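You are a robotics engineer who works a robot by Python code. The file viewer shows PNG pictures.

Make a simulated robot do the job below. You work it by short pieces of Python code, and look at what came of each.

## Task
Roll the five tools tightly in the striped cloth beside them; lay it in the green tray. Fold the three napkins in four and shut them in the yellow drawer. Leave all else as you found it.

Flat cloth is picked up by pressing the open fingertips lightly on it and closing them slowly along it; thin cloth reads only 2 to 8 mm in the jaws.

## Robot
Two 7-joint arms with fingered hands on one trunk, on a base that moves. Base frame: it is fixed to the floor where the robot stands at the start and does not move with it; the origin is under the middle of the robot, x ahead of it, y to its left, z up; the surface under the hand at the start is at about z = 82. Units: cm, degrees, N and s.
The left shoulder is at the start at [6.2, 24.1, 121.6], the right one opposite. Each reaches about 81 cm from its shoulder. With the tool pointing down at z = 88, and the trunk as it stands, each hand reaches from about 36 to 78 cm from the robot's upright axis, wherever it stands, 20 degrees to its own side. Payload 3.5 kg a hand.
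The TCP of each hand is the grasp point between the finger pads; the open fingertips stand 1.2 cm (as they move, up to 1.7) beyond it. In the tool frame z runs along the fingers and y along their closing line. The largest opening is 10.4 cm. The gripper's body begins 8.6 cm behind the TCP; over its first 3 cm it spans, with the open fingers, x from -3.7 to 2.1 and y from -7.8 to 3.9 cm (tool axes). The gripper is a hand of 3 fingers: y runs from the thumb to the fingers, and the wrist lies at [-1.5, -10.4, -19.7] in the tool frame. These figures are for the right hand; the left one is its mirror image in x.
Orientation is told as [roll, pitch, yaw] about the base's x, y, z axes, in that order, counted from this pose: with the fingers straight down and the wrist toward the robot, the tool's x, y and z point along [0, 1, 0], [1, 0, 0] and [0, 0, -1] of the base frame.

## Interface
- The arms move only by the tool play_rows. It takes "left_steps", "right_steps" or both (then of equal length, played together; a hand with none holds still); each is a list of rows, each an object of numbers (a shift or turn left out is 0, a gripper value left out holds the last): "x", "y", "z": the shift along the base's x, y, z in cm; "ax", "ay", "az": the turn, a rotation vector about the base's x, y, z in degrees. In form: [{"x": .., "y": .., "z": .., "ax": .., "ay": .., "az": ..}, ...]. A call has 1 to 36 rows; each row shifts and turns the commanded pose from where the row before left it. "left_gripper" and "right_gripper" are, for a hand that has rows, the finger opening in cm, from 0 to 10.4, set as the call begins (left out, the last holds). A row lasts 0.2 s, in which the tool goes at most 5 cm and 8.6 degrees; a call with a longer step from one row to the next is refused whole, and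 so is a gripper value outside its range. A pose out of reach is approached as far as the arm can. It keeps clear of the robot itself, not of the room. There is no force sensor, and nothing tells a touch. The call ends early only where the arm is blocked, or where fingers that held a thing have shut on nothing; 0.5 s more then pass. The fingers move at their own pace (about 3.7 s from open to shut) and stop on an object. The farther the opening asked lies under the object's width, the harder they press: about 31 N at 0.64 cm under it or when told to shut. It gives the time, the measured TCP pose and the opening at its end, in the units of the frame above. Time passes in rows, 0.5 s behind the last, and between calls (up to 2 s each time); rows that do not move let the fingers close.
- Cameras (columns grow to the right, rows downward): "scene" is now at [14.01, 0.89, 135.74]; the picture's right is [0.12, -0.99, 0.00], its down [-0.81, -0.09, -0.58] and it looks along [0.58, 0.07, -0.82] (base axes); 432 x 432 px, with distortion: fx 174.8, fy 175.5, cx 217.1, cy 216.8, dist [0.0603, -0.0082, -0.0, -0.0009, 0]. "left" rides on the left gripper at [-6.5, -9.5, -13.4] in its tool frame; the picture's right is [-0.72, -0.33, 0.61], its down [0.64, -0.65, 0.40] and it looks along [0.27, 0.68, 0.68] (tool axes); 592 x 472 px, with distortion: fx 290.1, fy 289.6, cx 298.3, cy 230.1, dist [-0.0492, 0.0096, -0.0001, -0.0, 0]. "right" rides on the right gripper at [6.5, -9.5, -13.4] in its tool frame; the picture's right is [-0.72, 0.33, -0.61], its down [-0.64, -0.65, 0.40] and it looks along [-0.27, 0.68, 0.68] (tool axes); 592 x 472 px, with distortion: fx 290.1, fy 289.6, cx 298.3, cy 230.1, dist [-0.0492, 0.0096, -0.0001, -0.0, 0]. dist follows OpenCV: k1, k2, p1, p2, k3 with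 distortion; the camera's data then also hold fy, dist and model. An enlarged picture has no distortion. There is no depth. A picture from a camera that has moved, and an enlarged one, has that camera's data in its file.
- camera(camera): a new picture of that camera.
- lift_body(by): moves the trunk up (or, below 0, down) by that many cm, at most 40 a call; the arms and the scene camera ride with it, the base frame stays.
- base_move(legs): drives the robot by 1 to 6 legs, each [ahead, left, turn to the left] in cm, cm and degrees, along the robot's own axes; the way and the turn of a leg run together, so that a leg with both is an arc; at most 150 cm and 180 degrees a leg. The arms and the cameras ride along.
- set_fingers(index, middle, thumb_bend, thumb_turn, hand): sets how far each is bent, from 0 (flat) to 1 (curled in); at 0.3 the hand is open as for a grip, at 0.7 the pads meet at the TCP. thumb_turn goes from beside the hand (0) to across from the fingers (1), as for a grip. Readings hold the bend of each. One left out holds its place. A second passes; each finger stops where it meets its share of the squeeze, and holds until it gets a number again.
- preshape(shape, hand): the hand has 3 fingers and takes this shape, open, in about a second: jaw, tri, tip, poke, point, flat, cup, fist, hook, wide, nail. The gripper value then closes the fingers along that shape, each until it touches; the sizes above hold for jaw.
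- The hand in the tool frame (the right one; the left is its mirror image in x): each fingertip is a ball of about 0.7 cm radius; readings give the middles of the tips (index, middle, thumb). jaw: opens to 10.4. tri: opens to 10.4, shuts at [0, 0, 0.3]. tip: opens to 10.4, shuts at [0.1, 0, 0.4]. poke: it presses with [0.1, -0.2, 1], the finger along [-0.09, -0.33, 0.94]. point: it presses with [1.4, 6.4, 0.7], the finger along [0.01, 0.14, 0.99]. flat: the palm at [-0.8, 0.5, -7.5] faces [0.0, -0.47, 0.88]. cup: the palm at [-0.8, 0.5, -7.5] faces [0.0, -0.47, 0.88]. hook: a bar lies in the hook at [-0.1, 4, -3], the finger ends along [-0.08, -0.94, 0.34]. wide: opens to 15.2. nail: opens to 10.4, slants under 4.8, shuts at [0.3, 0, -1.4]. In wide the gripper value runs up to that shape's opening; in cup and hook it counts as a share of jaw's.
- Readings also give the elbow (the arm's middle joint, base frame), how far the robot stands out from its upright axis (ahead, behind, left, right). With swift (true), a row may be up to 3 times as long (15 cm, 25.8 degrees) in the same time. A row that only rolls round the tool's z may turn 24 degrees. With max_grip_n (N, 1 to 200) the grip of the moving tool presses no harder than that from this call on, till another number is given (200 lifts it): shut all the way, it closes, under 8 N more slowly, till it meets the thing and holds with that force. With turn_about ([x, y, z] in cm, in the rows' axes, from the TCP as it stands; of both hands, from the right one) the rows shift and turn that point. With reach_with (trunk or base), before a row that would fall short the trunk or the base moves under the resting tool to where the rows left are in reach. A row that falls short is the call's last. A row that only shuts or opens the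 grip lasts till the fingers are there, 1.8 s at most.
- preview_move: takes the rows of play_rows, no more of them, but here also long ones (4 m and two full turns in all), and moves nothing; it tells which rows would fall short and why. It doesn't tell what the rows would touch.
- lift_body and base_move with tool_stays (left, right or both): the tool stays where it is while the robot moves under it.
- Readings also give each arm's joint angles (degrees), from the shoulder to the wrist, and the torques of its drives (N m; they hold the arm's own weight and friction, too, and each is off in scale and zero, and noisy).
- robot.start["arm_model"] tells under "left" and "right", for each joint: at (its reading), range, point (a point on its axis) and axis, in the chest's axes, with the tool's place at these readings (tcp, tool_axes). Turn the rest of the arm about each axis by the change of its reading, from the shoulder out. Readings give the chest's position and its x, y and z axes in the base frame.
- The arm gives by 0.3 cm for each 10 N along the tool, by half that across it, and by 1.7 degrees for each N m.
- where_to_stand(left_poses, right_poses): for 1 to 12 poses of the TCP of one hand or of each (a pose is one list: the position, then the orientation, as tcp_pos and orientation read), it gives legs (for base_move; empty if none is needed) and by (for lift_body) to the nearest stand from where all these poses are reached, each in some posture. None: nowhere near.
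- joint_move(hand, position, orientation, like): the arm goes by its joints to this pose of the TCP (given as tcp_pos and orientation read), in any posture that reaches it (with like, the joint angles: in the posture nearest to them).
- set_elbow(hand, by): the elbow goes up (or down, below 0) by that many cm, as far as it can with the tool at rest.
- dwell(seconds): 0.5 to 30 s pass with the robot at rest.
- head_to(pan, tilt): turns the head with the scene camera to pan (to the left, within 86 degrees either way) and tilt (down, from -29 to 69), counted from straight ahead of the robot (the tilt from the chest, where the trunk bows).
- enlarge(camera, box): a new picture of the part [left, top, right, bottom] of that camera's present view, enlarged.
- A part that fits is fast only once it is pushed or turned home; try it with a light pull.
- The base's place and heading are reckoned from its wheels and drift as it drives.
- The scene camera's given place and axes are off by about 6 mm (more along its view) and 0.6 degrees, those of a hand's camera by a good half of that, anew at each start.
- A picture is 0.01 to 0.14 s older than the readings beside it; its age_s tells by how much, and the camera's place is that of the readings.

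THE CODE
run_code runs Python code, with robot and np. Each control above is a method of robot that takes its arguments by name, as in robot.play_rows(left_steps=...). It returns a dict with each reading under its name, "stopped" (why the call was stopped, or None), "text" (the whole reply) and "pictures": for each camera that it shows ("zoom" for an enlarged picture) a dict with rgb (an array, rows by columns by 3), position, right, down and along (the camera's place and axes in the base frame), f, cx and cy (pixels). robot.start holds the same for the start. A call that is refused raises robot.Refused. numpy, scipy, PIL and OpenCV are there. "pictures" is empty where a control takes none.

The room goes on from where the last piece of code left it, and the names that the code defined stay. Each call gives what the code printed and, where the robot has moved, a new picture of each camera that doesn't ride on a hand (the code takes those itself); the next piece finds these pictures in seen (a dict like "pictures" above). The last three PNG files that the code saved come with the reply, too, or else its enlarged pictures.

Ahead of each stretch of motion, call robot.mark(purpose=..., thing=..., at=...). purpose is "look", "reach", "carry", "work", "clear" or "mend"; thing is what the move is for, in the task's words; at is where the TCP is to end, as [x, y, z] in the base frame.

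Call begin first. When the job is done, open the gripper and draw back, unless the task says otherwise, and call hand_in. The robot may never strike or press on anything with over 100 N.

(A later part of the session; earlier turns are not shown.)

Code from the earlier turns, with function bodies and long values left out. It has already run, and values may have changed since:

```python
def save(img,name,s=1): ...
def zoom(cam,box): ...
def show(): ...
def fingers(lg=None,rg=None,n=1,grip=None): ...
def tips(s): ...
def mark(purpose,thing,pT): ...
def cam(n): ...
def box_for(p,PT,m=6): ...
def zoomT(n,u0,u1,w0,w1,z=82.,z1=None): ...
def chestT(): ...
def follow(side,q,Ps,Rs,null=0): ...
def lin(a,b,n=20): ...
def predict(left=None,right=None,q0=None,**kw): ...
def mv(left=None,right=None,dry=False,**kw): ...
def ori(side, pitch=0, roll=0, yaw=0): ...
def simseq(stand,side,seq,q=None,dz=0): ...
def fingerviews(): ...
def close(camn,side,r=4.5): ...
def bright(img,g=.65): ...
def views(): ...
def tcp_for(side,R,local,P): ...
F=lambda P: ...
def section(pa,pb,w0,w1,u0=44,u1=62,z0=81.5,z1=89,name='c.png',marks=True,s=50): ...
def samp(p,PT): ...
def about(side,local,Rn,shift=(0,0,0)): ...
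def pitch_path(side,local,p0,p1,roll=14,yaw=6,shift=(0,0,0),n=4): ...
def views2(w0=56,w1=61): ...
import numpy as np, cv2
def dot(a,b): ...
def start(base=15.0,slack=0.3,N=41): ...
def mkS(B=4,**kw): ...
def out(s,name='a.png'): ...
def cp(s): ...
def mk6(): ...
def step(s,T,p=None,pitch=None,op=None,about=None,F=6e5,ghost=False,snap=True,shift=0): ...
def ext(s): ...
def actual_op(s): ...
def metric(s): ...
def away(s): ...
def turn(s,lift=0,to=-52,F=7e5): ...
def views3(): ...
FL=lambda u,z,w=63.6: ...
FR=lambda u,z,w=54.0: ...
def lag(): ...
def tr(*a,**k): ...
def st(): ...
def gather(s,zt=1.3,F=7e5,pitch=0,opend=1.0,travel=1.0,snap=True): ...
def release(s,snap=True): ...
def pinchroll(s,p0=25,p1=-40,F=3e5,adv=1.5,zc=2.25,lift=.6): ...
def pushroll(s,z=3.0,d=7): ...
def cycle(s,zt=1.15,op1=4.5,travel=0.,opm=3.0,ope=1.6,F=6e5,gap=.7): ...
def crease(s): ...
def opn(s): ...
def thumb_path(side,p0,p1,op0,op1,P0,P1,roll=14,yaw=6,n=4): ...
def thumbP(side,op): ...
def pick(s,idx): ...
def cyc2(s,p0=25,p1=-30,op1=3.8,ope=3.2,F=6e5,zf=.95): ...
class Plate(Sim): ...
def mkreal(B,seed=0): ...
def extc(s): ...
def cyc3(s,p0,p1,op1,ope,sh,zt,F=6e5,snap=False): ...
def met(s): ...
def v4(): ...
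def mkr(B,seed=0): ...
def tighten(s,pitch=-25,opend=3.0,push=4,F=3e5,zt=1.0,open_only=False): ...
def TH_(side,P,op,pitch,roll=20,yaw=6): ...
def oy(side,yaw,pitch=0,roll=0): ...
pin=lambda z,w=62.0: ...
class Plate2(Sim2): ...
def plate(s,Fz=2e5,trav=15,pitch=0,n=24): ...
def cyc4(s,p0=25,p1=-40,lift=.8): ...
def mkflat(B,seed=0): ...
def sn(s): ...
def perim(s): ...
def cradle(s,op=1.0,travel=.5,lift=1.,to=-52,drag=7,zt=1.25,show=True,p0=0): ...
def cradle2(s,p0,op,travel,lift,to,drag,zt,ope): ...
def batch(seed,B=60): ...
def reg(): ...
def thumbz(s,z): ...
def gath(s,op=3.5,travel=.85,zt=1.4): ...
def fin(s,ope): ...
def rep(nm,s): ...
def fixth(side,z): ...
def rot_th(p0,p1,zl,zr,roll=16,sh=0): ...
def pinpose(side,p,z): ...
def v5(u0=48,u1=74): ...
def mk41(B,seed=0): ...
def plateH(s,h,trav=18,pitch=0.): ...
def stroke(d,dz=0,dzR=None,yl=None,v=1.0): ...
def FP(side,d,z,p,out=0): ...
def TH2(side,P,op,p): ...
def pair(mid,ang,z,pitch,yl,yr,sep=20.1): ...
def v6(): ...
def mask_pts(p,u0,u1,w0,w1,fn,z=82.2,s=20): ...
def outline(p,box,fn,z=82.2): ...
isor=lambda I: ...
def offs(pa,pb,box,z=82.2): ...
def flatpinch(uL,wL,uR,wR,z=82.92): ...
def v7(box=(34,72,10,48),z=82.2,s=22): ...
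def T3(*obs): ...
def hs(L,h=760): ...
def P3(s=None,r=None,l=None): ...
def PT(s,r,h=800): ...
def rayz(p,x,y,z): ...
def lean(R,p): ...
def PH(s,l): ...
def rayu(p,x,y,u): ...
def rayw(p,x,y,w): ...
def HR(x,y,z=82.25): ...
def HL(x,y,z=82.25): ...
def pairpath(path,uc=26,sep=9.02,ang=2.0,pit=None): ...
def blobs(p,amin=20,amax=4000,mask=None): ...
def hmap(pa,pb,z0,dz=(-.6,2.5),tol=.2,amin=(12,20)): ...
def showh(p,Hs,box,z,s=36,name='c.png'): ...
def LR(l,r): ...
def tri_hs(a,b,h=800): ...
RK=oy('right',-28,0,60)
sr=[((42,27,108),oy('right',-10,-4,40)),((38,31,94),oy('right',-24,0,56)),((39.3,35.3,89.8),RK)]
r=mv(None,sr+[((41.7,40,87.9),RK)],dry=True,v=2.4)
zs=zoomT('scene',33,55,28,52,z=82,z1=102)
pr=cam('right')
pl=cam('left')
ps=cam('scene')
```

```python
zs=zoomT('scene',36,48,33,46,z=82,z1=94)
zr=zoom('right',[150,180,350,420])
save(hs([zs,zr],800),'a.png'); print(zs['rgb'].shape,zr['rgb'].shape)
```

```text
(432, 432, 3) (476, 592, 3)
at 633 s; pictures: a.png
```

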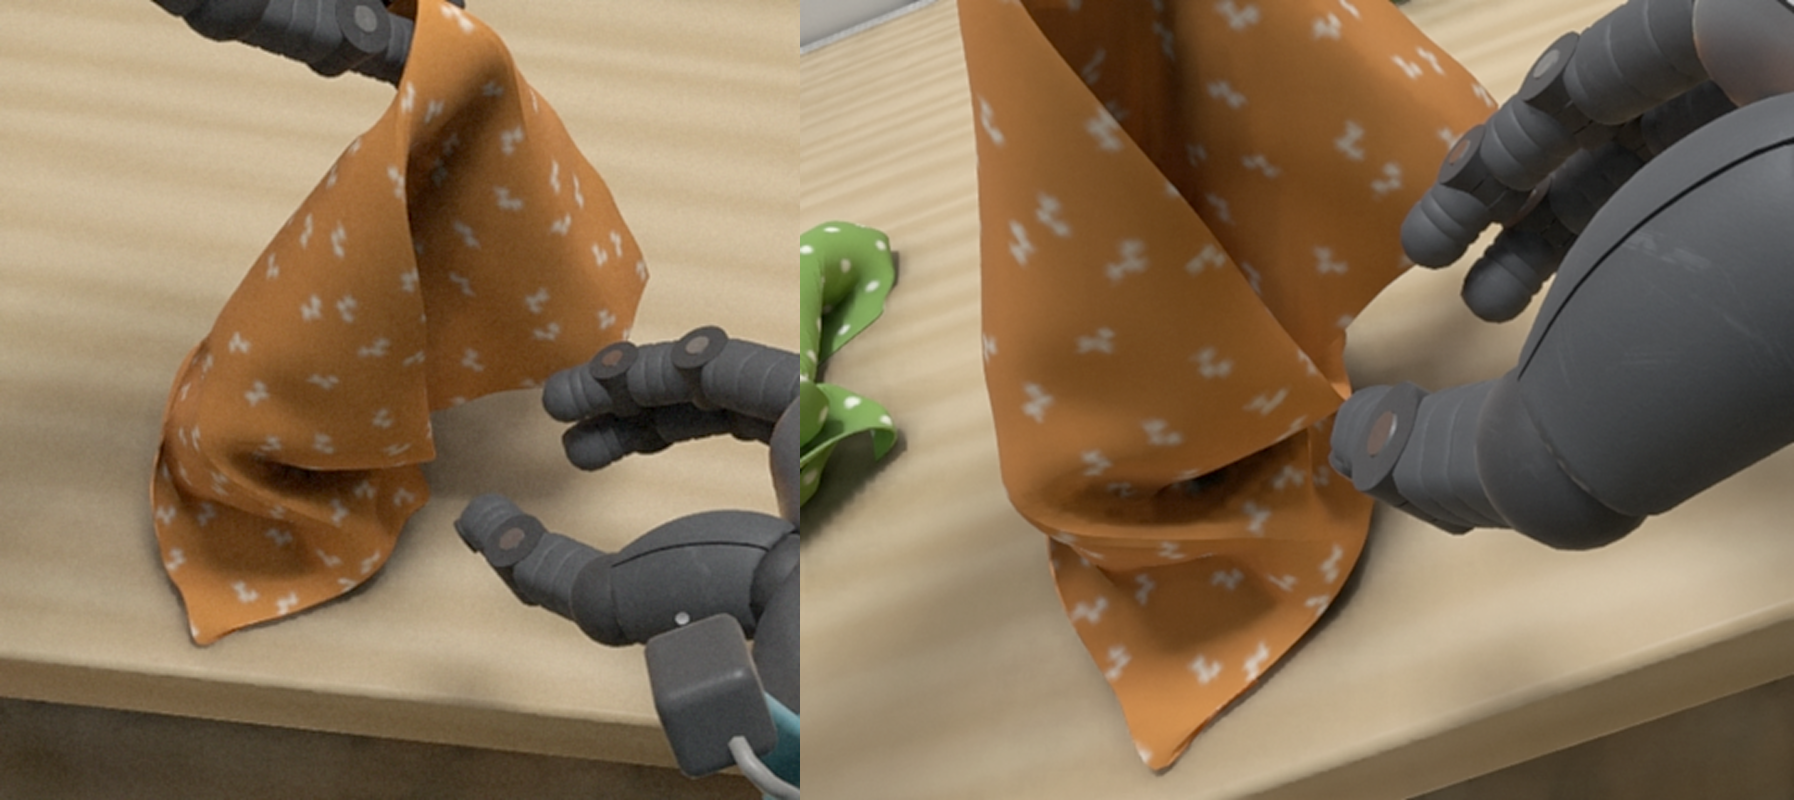

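```python
for nm,s,r in [('K2',(435,460),(1346,400)),('m1',(386,418),(1268,402)),('m2',(323,443),(1162,434)),('m3',(323,381),(1212,363)),('m4',(374,348),(1205,258)),('m5',(256,392),(1095,341)),('m6',(409,281),(1103,130)),('K3',(203,644),(1158,771)),('idx',(562,395),(1430,237)),('mid',(588,445),(1492,290))]:
    print(nm,PT(s,r))
```

```text
K2 (array([41.6, 38.7, 86.5]), array([0.24, 0.24]))
m1 (array([42.3, 40.4, 86.9]), array([0.05, 0.05]))
m2 (array([40. , 41.6, 89. ]), array([0.19, 0.19]))
m3 (array([43.9, 42.1, 86.8]), array([0.36, 0.36]))
m4 (array([42.2, 40.2, 90.9]), array([0.57, 0.57]))
m5 (array([41.4, 43.2, 90.1]), array([0.91, 0.91]))
m6 (array([40.6, 39.4, 95.5]), array([0.24, 0.24]))
K3 (array([37.1, 45. , 82.2]), array([0.1, 0.1]))
idx (array([41.2, 35.3, 90.7]), array([0.23, 0.23]))
mid (array([40.5, 34.5, 89.5]), array([0.2, 0.2]))
at 633 s; pictures: none, as the robot has not moved
```

```python
RK=oy('right',-28,0,60)
mark('reach','orange napkin corner',(41.8,40.6,88.3))
mv(right=[((41.4,36.6,88.8),RK),((41.8,40.6,88.3),RK)],v=8)
zs=zoomT('scene',36,48,33,46,z=82,z1=94)
zr=zoom('right',[170,170,390,390])
save(hs([zs,zr],800),'a.png');print(tips('right'))
```

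```text
t 633.8 stop None | base [-6.6 34.7] 1.1 out [57.0, 24.0, 51.0, 38.0] chest [ -2.4  34.8 121.9]
  left [45.96 40.03 99.  ] [-54.8   0.3   0.3] w 0.0 [0.7, 0.71, 0.7, 1.0] elb [ 18.  79. 110.] q [ 65.  46. -74. 109.  47. -29.  90.]
  right [41.82 40.76 88.35] [ 59.9   0.2 -28. ] w 2.86 [0.59, 0.59, 0.58, 1.0] elb [16.  3. 97.] q [ 38.  20. -75. 106. -24. -61. 141.]
[[44.01427079 40.32336767 88.68333262]
 [43.61683658 39.6082877  87.19255877]
 [39.92930752 42.03799773 88.18151709]]
at 634 s; pictures: scene, a.png
```

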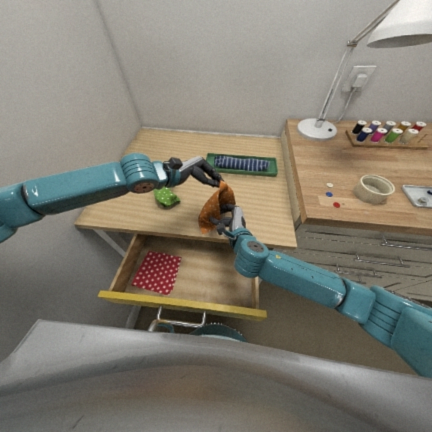

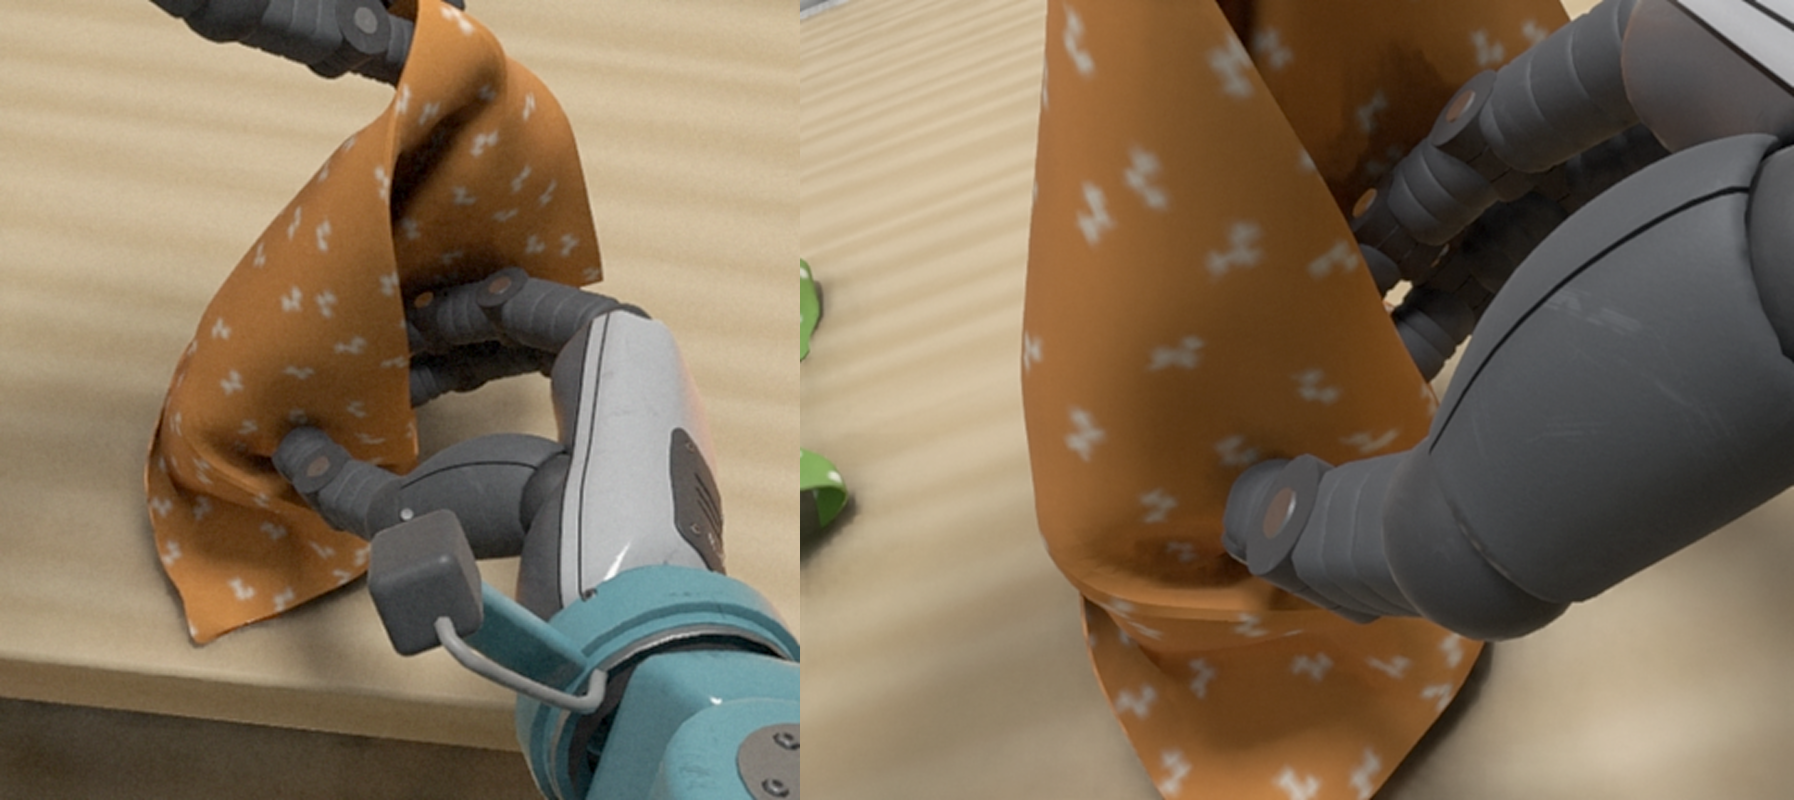

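```python
fingers(rg=0,n=8,grip=10);show()
zs=zoomT('scene',36,48,33,46,z=82,z1=94)
zr=zoom('right',[170,170,390,390])
save(hs([zs,zr],800),'a.png');print(tips('right'))
```

```text
t 637.8 stop None | base [-6.6 34.7] 1.1 out [57.0, 24.0, 51.0, 38.0] chest [ -2.4  34.8 121.9]
  left [45.96 40.03 99.01] [-54.8   0.3   0.3] w 0.0 [0.7, 0.71, 0.7, 1.0] elb [ 18.  79. 110.] q [ 65.  46. -74. 109.  47. -29.  90.]
  right [41.84 40.71 88.36] [ 59.9   0.2 -28. ] w 0.0 [0.7, 0.71, 0.7, 1.0] elb [16.  3. 97.] q [ 38.  21. -75. 106. -24. -61. 141.]
[[42.33618574 41.23589695 88.70603347]
 [41.78313106 40.63295719 87.20087761]
 [41.14948596 41.58443987 88.30000208]]
at 638 s; pictures: scene, a.png
```

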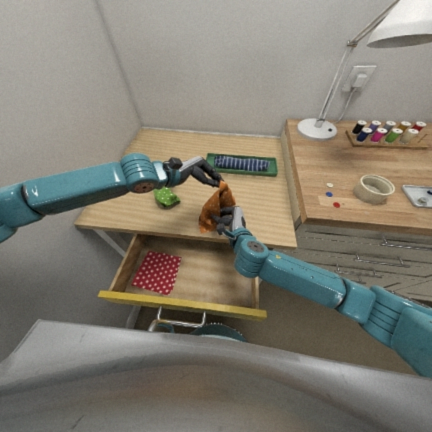

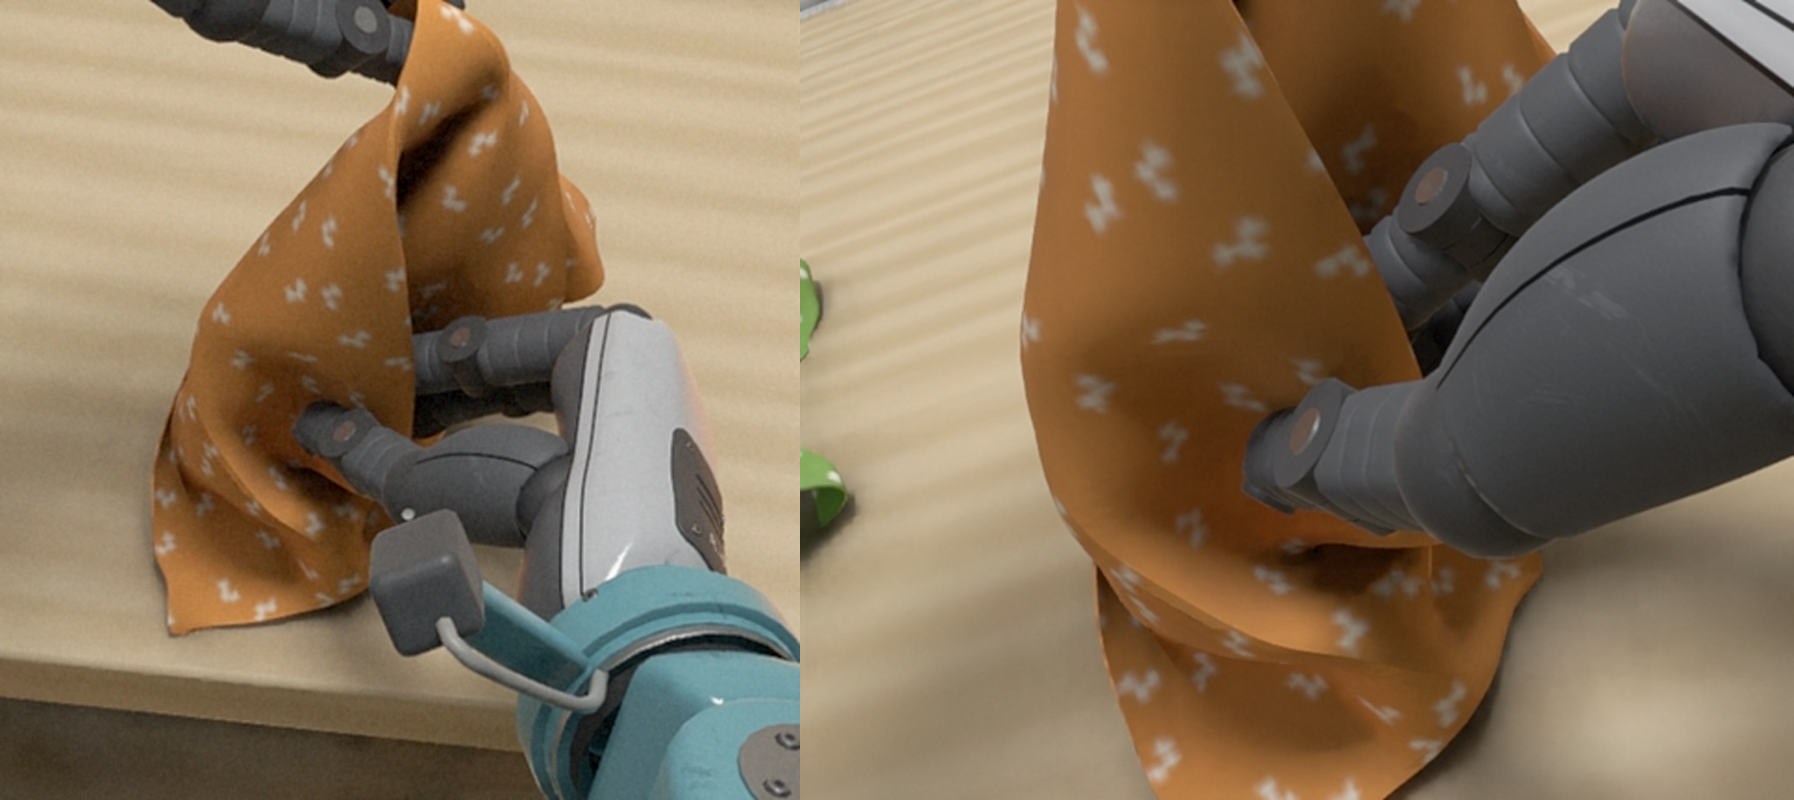

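```python
zl=zoom('left',[230,220,430,420]);zs=zoomT('scene',42,50,35,45,z=94,z1=102);zr=zoom('right',[60,0,300,200])
save(hs([zs,zl,zr],560),'a.png')
```

```text
at 638 s; pictures: a.png
```

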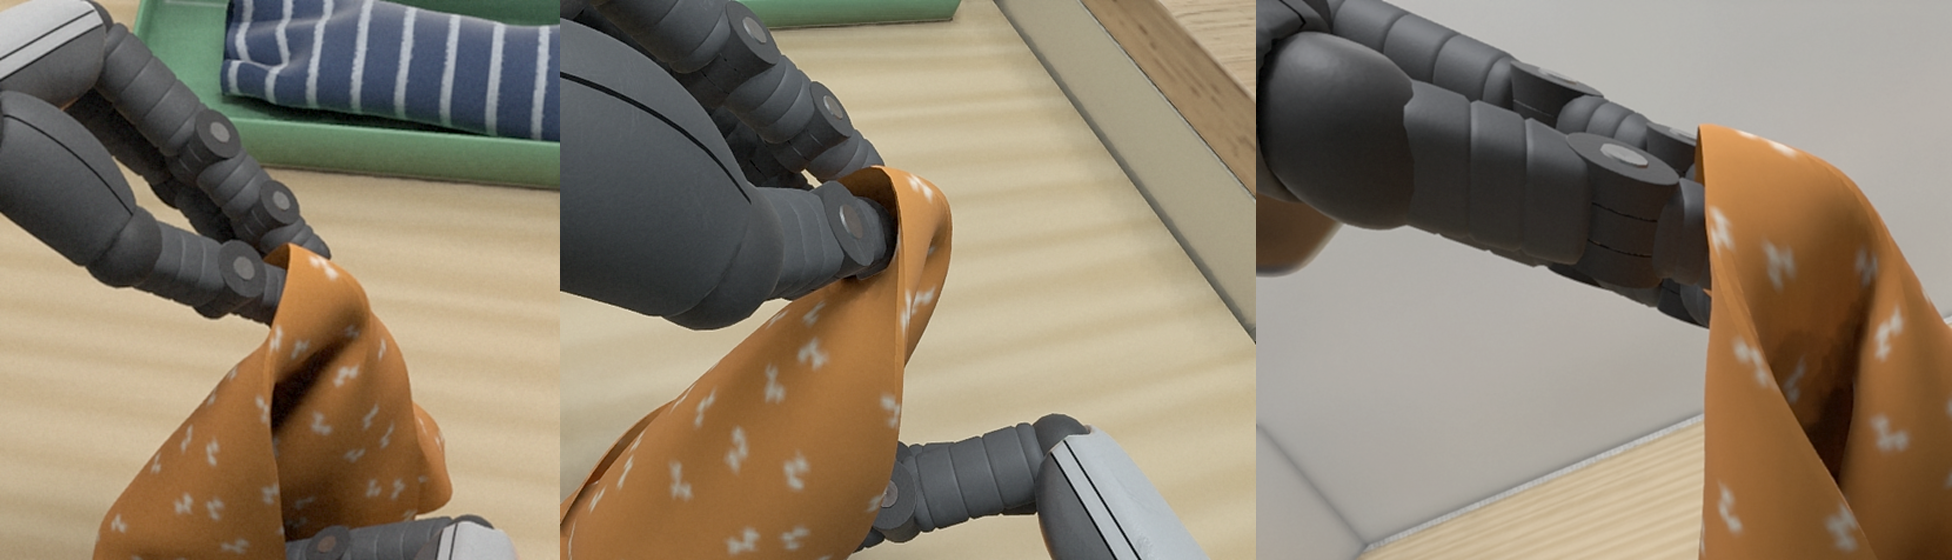

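```python
sl=[((45,41,103),oy('left',0,0,50)),((43.5,41.5,108.5),oy('left',0,0,48)),((42,41,112),oy('left',0,0,45))]
sr=[((42,35,95.5),oy('right',-20,0,55)),((42,31.5,107),oy('right',-8,0,45)),((42,31,116),oy('right',0,0,35))]
for a,b in zip(sl,sr): print(np.linalg.norm(np.array(a[0])-b[0]))
r=mv(sl,sr,dry=True)
```

```text
10.062305898749054
10.222524150130436
10.770329614269007
left q [ 85.  50. -70. 123.  62. -55.  92.] elb end [ 20.  81. 118.] max w 80.9 min z 110.4 err 0.0
right q [ 92.  41. -64. 120.  65. -74.  91.] elb end [ 25.  -7. 121.] max w 3.0 min z 97.2 err 0.0
10 rows: every row is in reach
left fingertips at the last pose, as now bent (base frame): [[57.8, 9.0, 112.1], [58.2, 10.2, 110.9], [56.9, 10.0, 111.7]]
right fingertips at the last pose, as now bent (base frame): [[52.8, 2.1, 116.1], [51.9, 1.0, 115.0], [51.5, 2.5, 115.8]]
at 638 s; pictures: scene
```

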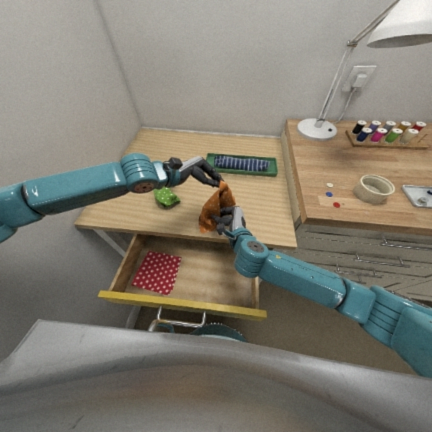

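```python
mark('work','orange napkin',(42,31,116))
mv(sl,sr,v=14)
def look3(box=(34,52,22,52),z=82,z1=118):
    global zs,pl,pr
    pl=cam('left');pr=cam('right');zs=zoomT('scene',*box,z=z,z1=z1)
    save(hs([zs],900),'a.png');save(hs([pl,pr],700),'b.png')
look3()
```

```text
t 641.0 stop None | base [-6.6 34.7] 1.1 out [53.0, 24.0, 52.0, 49.0] chest [ -2.4  34.8 121.9]
  left [ 41.98  41.05 111.98] [-45.2   0.1   0.1] w 0.0 [0.7, 0.71, 0.7, 1.0] elb [ 20.  81. 118.] q [ 86.  50. -70. 123.  62. -54.  93.]
  right [ 42.03  31.09 116.1 ] [34.9 -0.2  0.2] w 0.0 [0.7, 0.71, 0.7, 1.0] elb [ 25.  -6. 120.] q [ 90.  40. -62. 120.  65. -76.  91.]
at 641 s; pictures: scene, a.png, b.png
```

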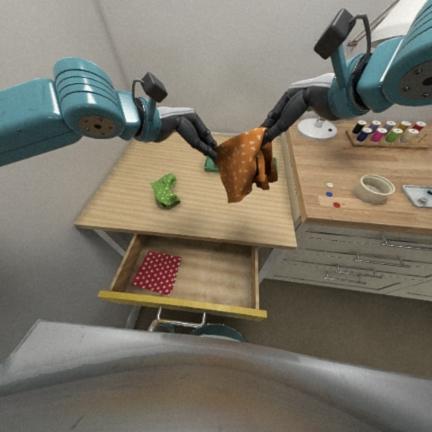

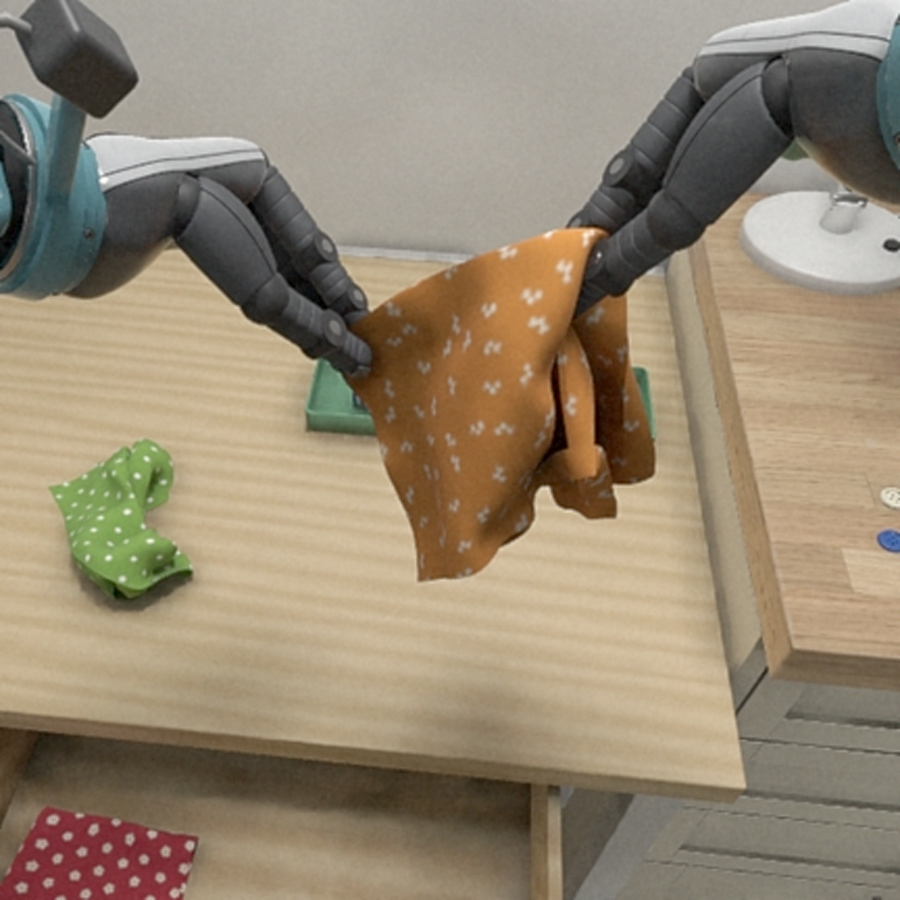

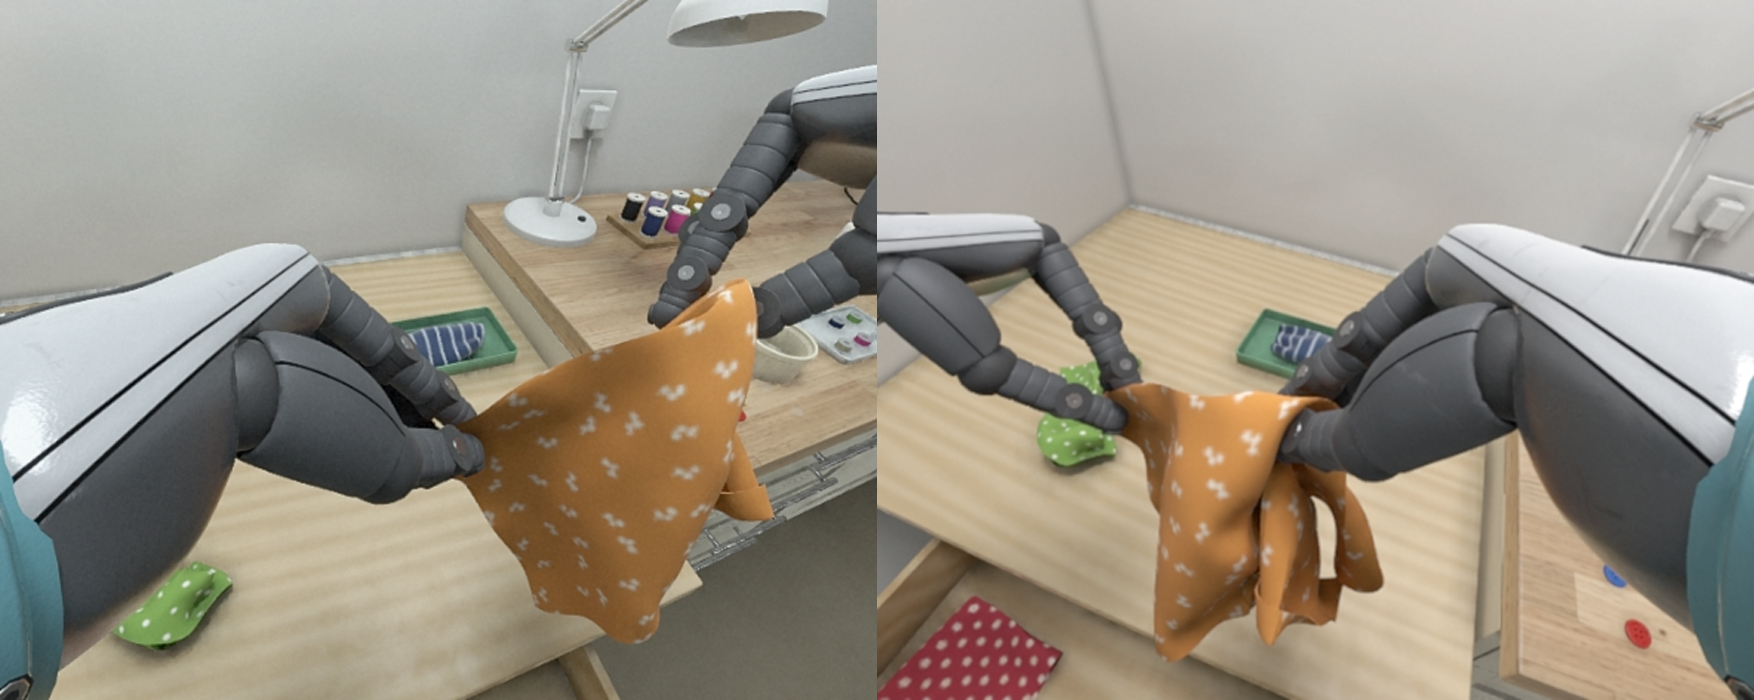

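```python
zs=zoom('scene',[215,115,305,205]);zr=zoom('right',[220,230,420,450]);zl=zoom('left',[400,150,590,370])
save(hs([zs,zr],900),'a.png');save(hs([zl],800),'b.png')
```

```text
at 642 s; pictures: b.png
```

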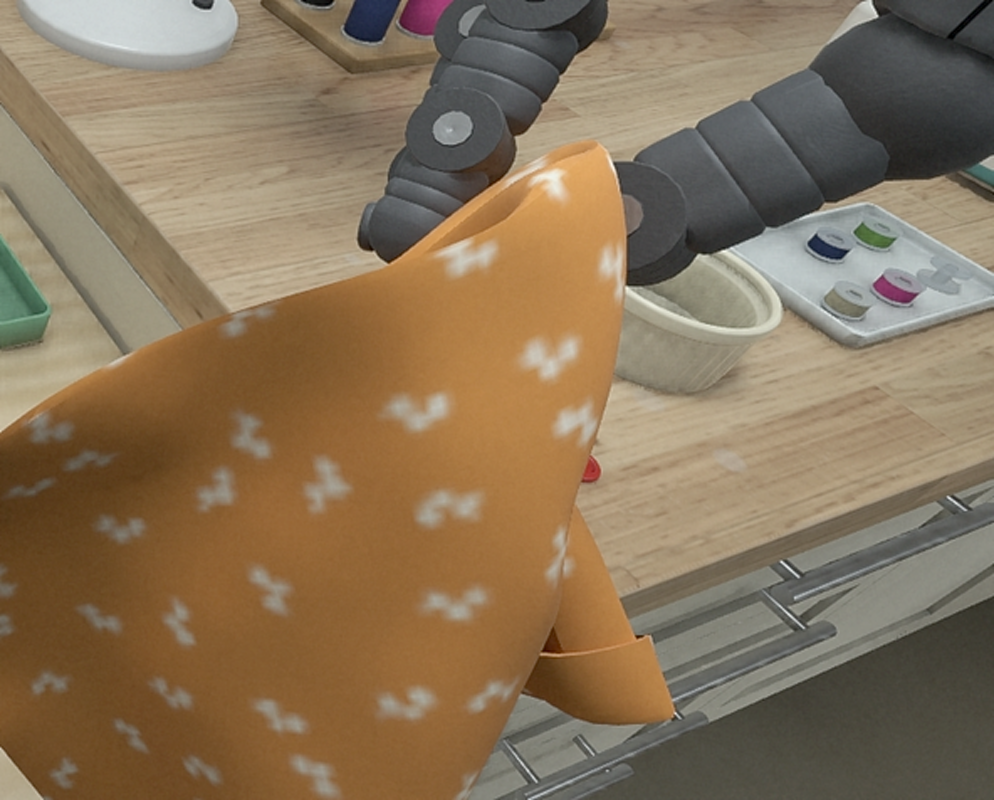

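View a.png

```text
The path a.png is not an absolute path, it should start with `/`. Maybe you meant /a.png?
```

```python
save(hs([zs],900),'c.png');save(hs([zr],900),'d.png')
```

```text
at 642 s; pictures: c.png, d.png
```

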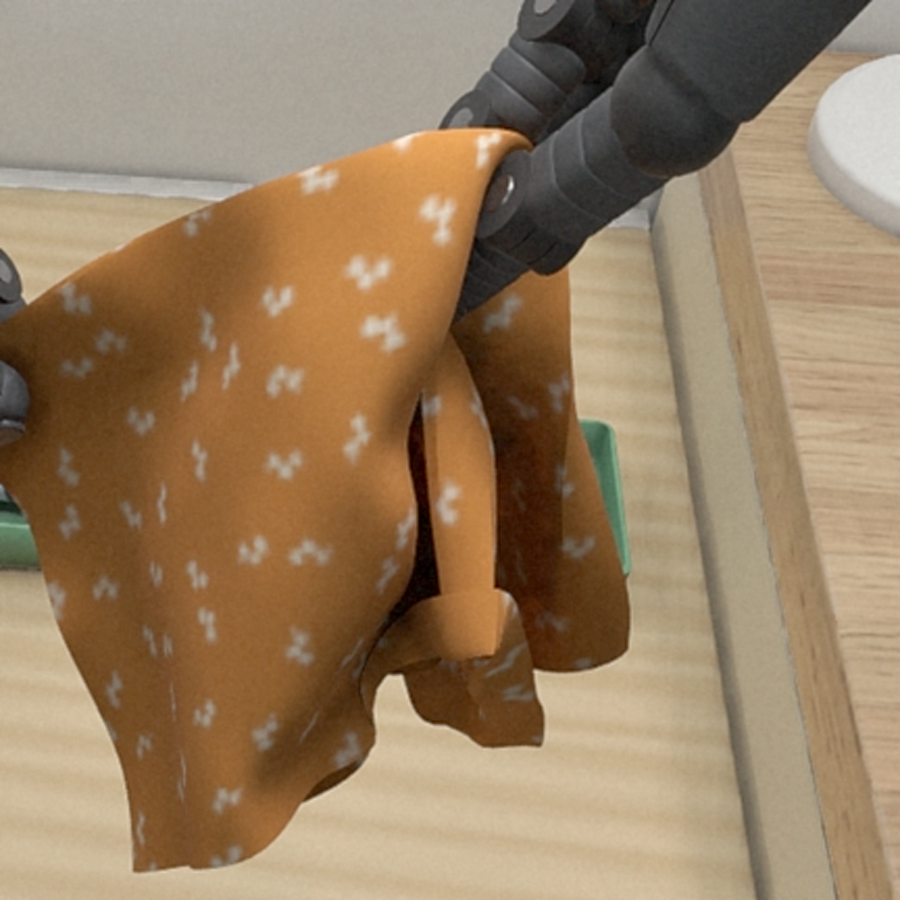

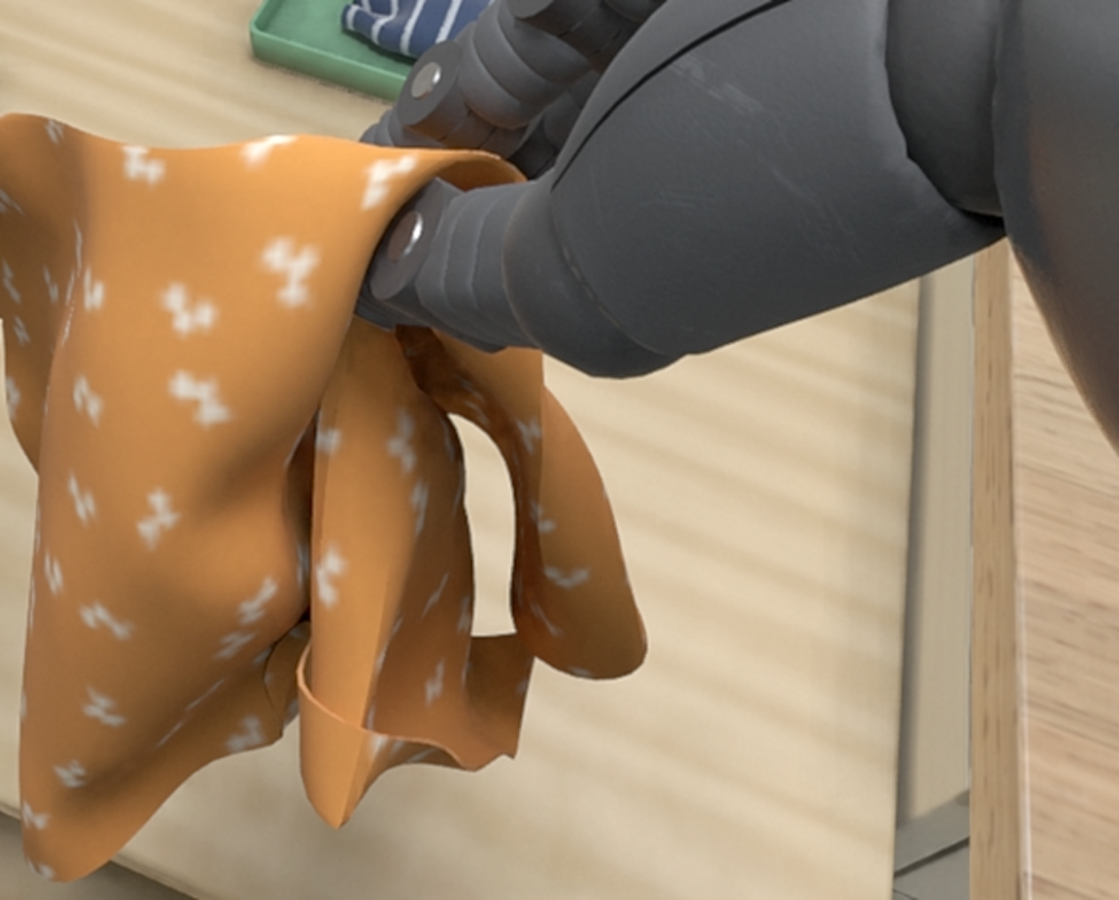

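```python
LK=oy('left',0,0,62)
r=mv(left=[((42,39.5,109),oy('left',0,0,48)),((41.5,44,107),oy('left',0,0,55)),((41,45,97),LK)],dry=True)
mark('reach','orange napkin corner',(41,45,97))
mv(left=[((42,39.5,109),oy('left',0,0,48))],v=8,lg=2.8,hold=2,quiet=True)
mv(left=[((41.5,44,108.5),oy('left',0,0,54)),((41,45,97),LK)],v=14)
look3(box=(34,50,24,48),z=86,z1=118)
```

```text
left q [ 55.  60. -74. 116.  45. -14.  92.] elb end [ 12.  84. 111.] max w 84.1 min z 110.6 err 0.0
7 rows: every row is in reach
left fingertips at the last pose, as now bent (base frame): [[59.3, 12.9, 97.2], [59.5, 13.7, 95.7], [58.3, 13.9, 96.8]]
Traceback (most recent call last):
  File "code279", line 5, in <module>
    mv(left=[((41.5,44,108.5),oy('left',0,0,54)),((41,45,97),LK)],v=14)
    ~~^^^^^^^^^^^^^^^^^^^^^^^^^^^^^^^^^^^^^^^^^^^^^^^^^^^^^^^^^^^^^^^^^
  File "code18", line 13, in mv
    elif E[:,1].max()>WALL: raise RuntimeError('elbow near wall %.1f'%E[:,1].max())
                            ^^^^^^^^^^^^^^^^^^^^^^^^^^^^^^^^^^^^^^^^^^^^^^^^^^^^^^^
RuntimeError: elbow near wall 84.1
at 643 s; pictures: scene
```

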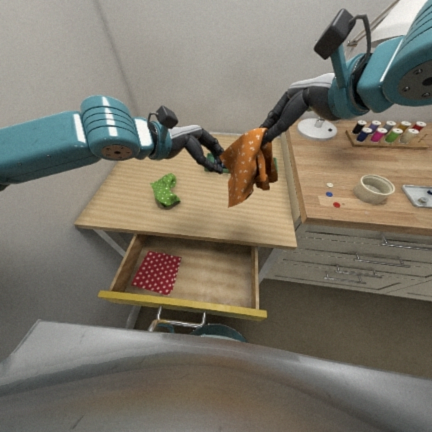

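```python
show();look3(box=(34,50,24,46),z=90,z1=118)
```

```text
t 642.8 stop None | base [-6.6 34.7] 1.1 out [55.0, 24.0, 52.0, 49.0] chest [ -2.4  34.8 121.9]
  left [ 41.99  39.56 108.98] [-48.    0.1  -0. ] w 2.94 [0.59, 0.6, 0.59, 1.0] elb [ 20.  80. 116.] q [ 80.  49. -71. 123.  54. -50.  96.]
  right [ 42.03  31.08 116.09] [35.  -0.2  0.1] w 0.0 [0.7, 0.71, 0.7, 1.0] elb [ 25.  -6. 120.] q [ 90.  40. -62. 120.  65. -76.  91.]
at 643 s; pictures: a.png, b.png
```

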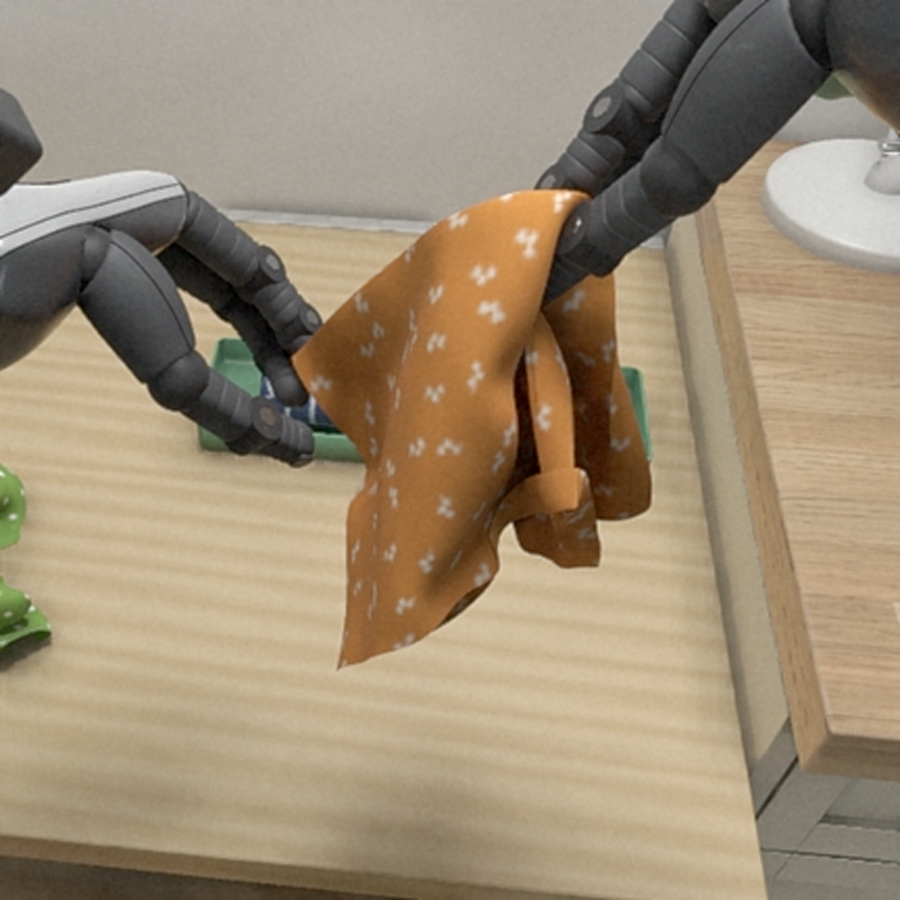

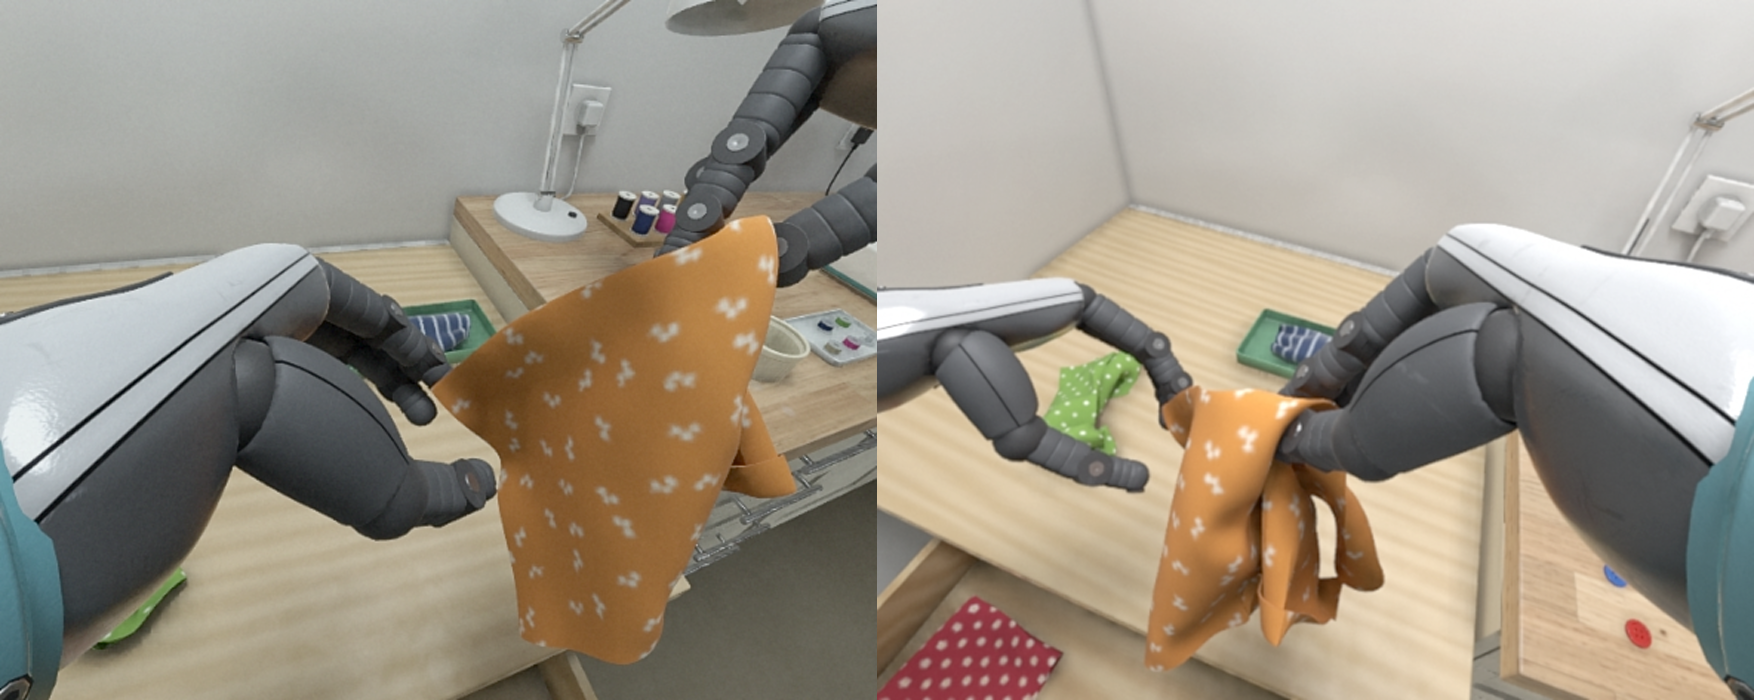

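```python
zl=zoom('left',[270,200,420,450]);zr=zoom('right',[170,240,300,460]);zs2=zoom('scene',[215,140,265,210])
save(hs([zl],800),'c.png');save(hs([zr],800),'d.png');save(hs([zs2],800),'e.png')
k7=472/700
def Q3(s=None,l=None,r=None):
    o=[]
    if s:o.append((zs,s[0]*432/900,s[1]*432/900))
    if l:o.append((pl,l[0]*k7,l[1]*k7))
    if r:o.append((pr,(r[0]-877)*k7,r[1]*k7))
    return T3(*o)
print('Q',Q3((293,357),(433,386),(1163,402)))
print('low',Q3((339,668),(520,635),(1148,665)))
print('cuff',Q3((577,505),(793,490),(1276,645)))
print('corner',Q3((598,566),None,(1337,618)))
print('loop',Q3((648,510),None,(1380,588)))
```

```text
Q (array([ 43.7,  40.2, 109.9]), array([0.25, 0.27, 0.48]))
low (array([ 34.7,  37. , 101.1]), array([0.41, 1.04, 1.38]))
cuff (array([ 35.2,  29.7, 111. ]), array([0.03, 0.18, 0.18]))
corner (array([ 38.5,  27.5, 105. ]), array([0.05, 0.05]))
loop (array([ 40.2,  25.9, 106.5]), array([0.06, 0.06]))
at 643 s; pictures: c.png, d.png, e.png
```

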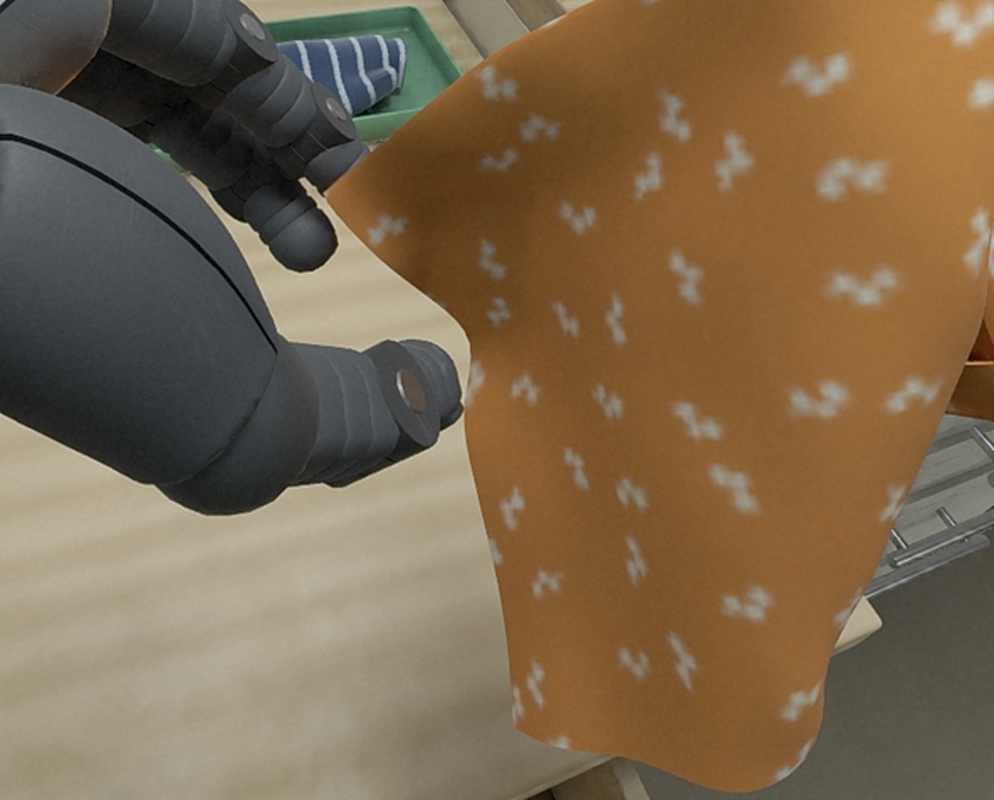

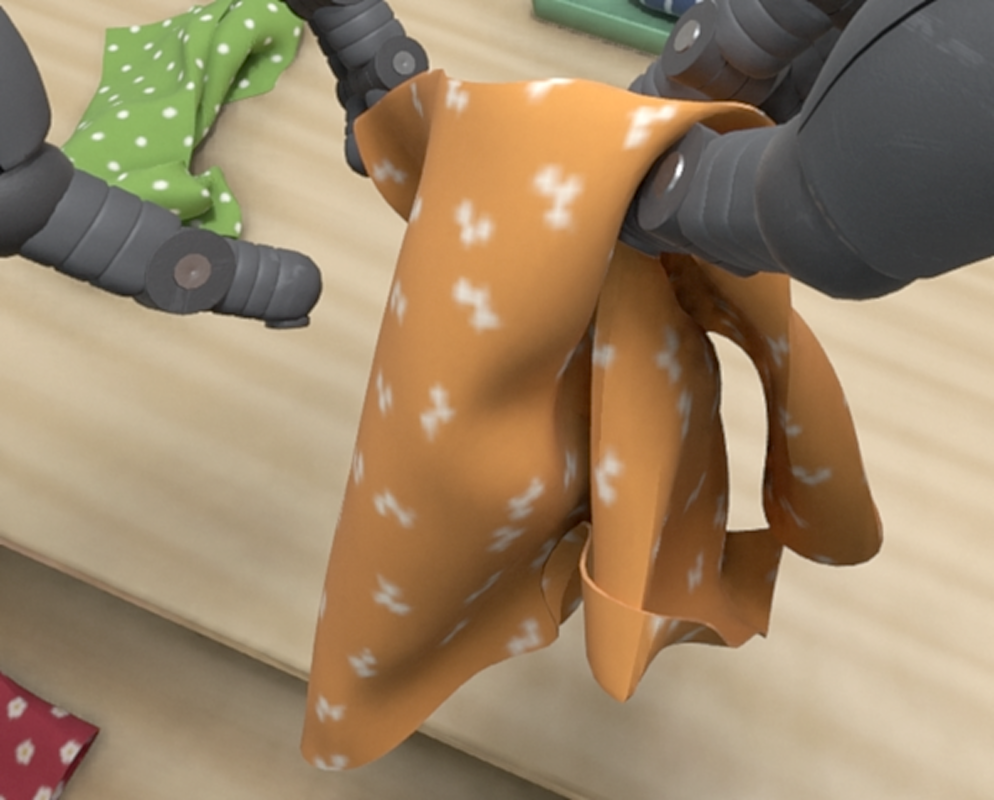

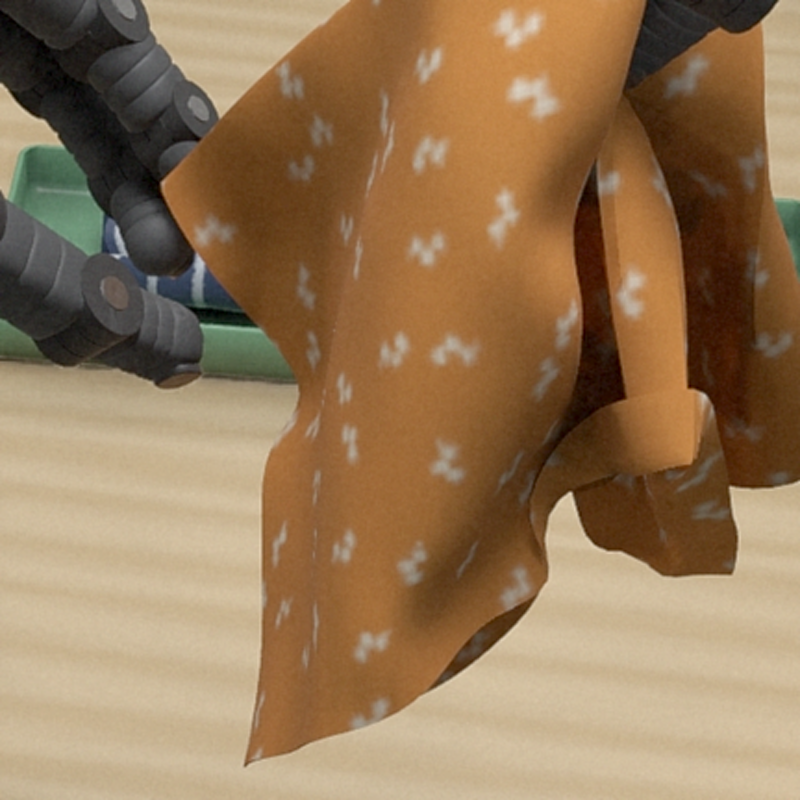

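```python
mark('mend','orange napkin',(42.9,38.5,109.6))
mv(left=[((42.9,38.5,109.6),oy('left',0,0,50))],v=6,quiet=True)
fingers(lg=0,n=7,grip=10);show()
zl=zoom('left',[230,200,430,400]);zs2=zoom('scene',[205,130,275,200]);save(hs([zs2,zl],700),'a.png')
```

```text
t 647.3 stop None | base [-6.6 34.7] 1.1 out [54.0, 24.0, 51.0, 49.0] chest [ -2.4  34.8 121.9]
  left [ 42.85  38.52 109.6 ] [-50.1   0.1  -0. ] w 0.0 [0.7, 0.72, 0.7, 1.0] elb [ 21.  79. 116.] q [ 79.  47. -70. 121.  55. -49.  97.]
  right [ 42.02  31.07 116.08] [35.  -0.2  0.1] w 0.0 [0.7, 0.71, 0.7, 1.0] elb [ 25.  -6. 120.] q [ 90.  40. -62. 120.  65. -76.  91.]
at 647 s; pictures: scene, a.png
```

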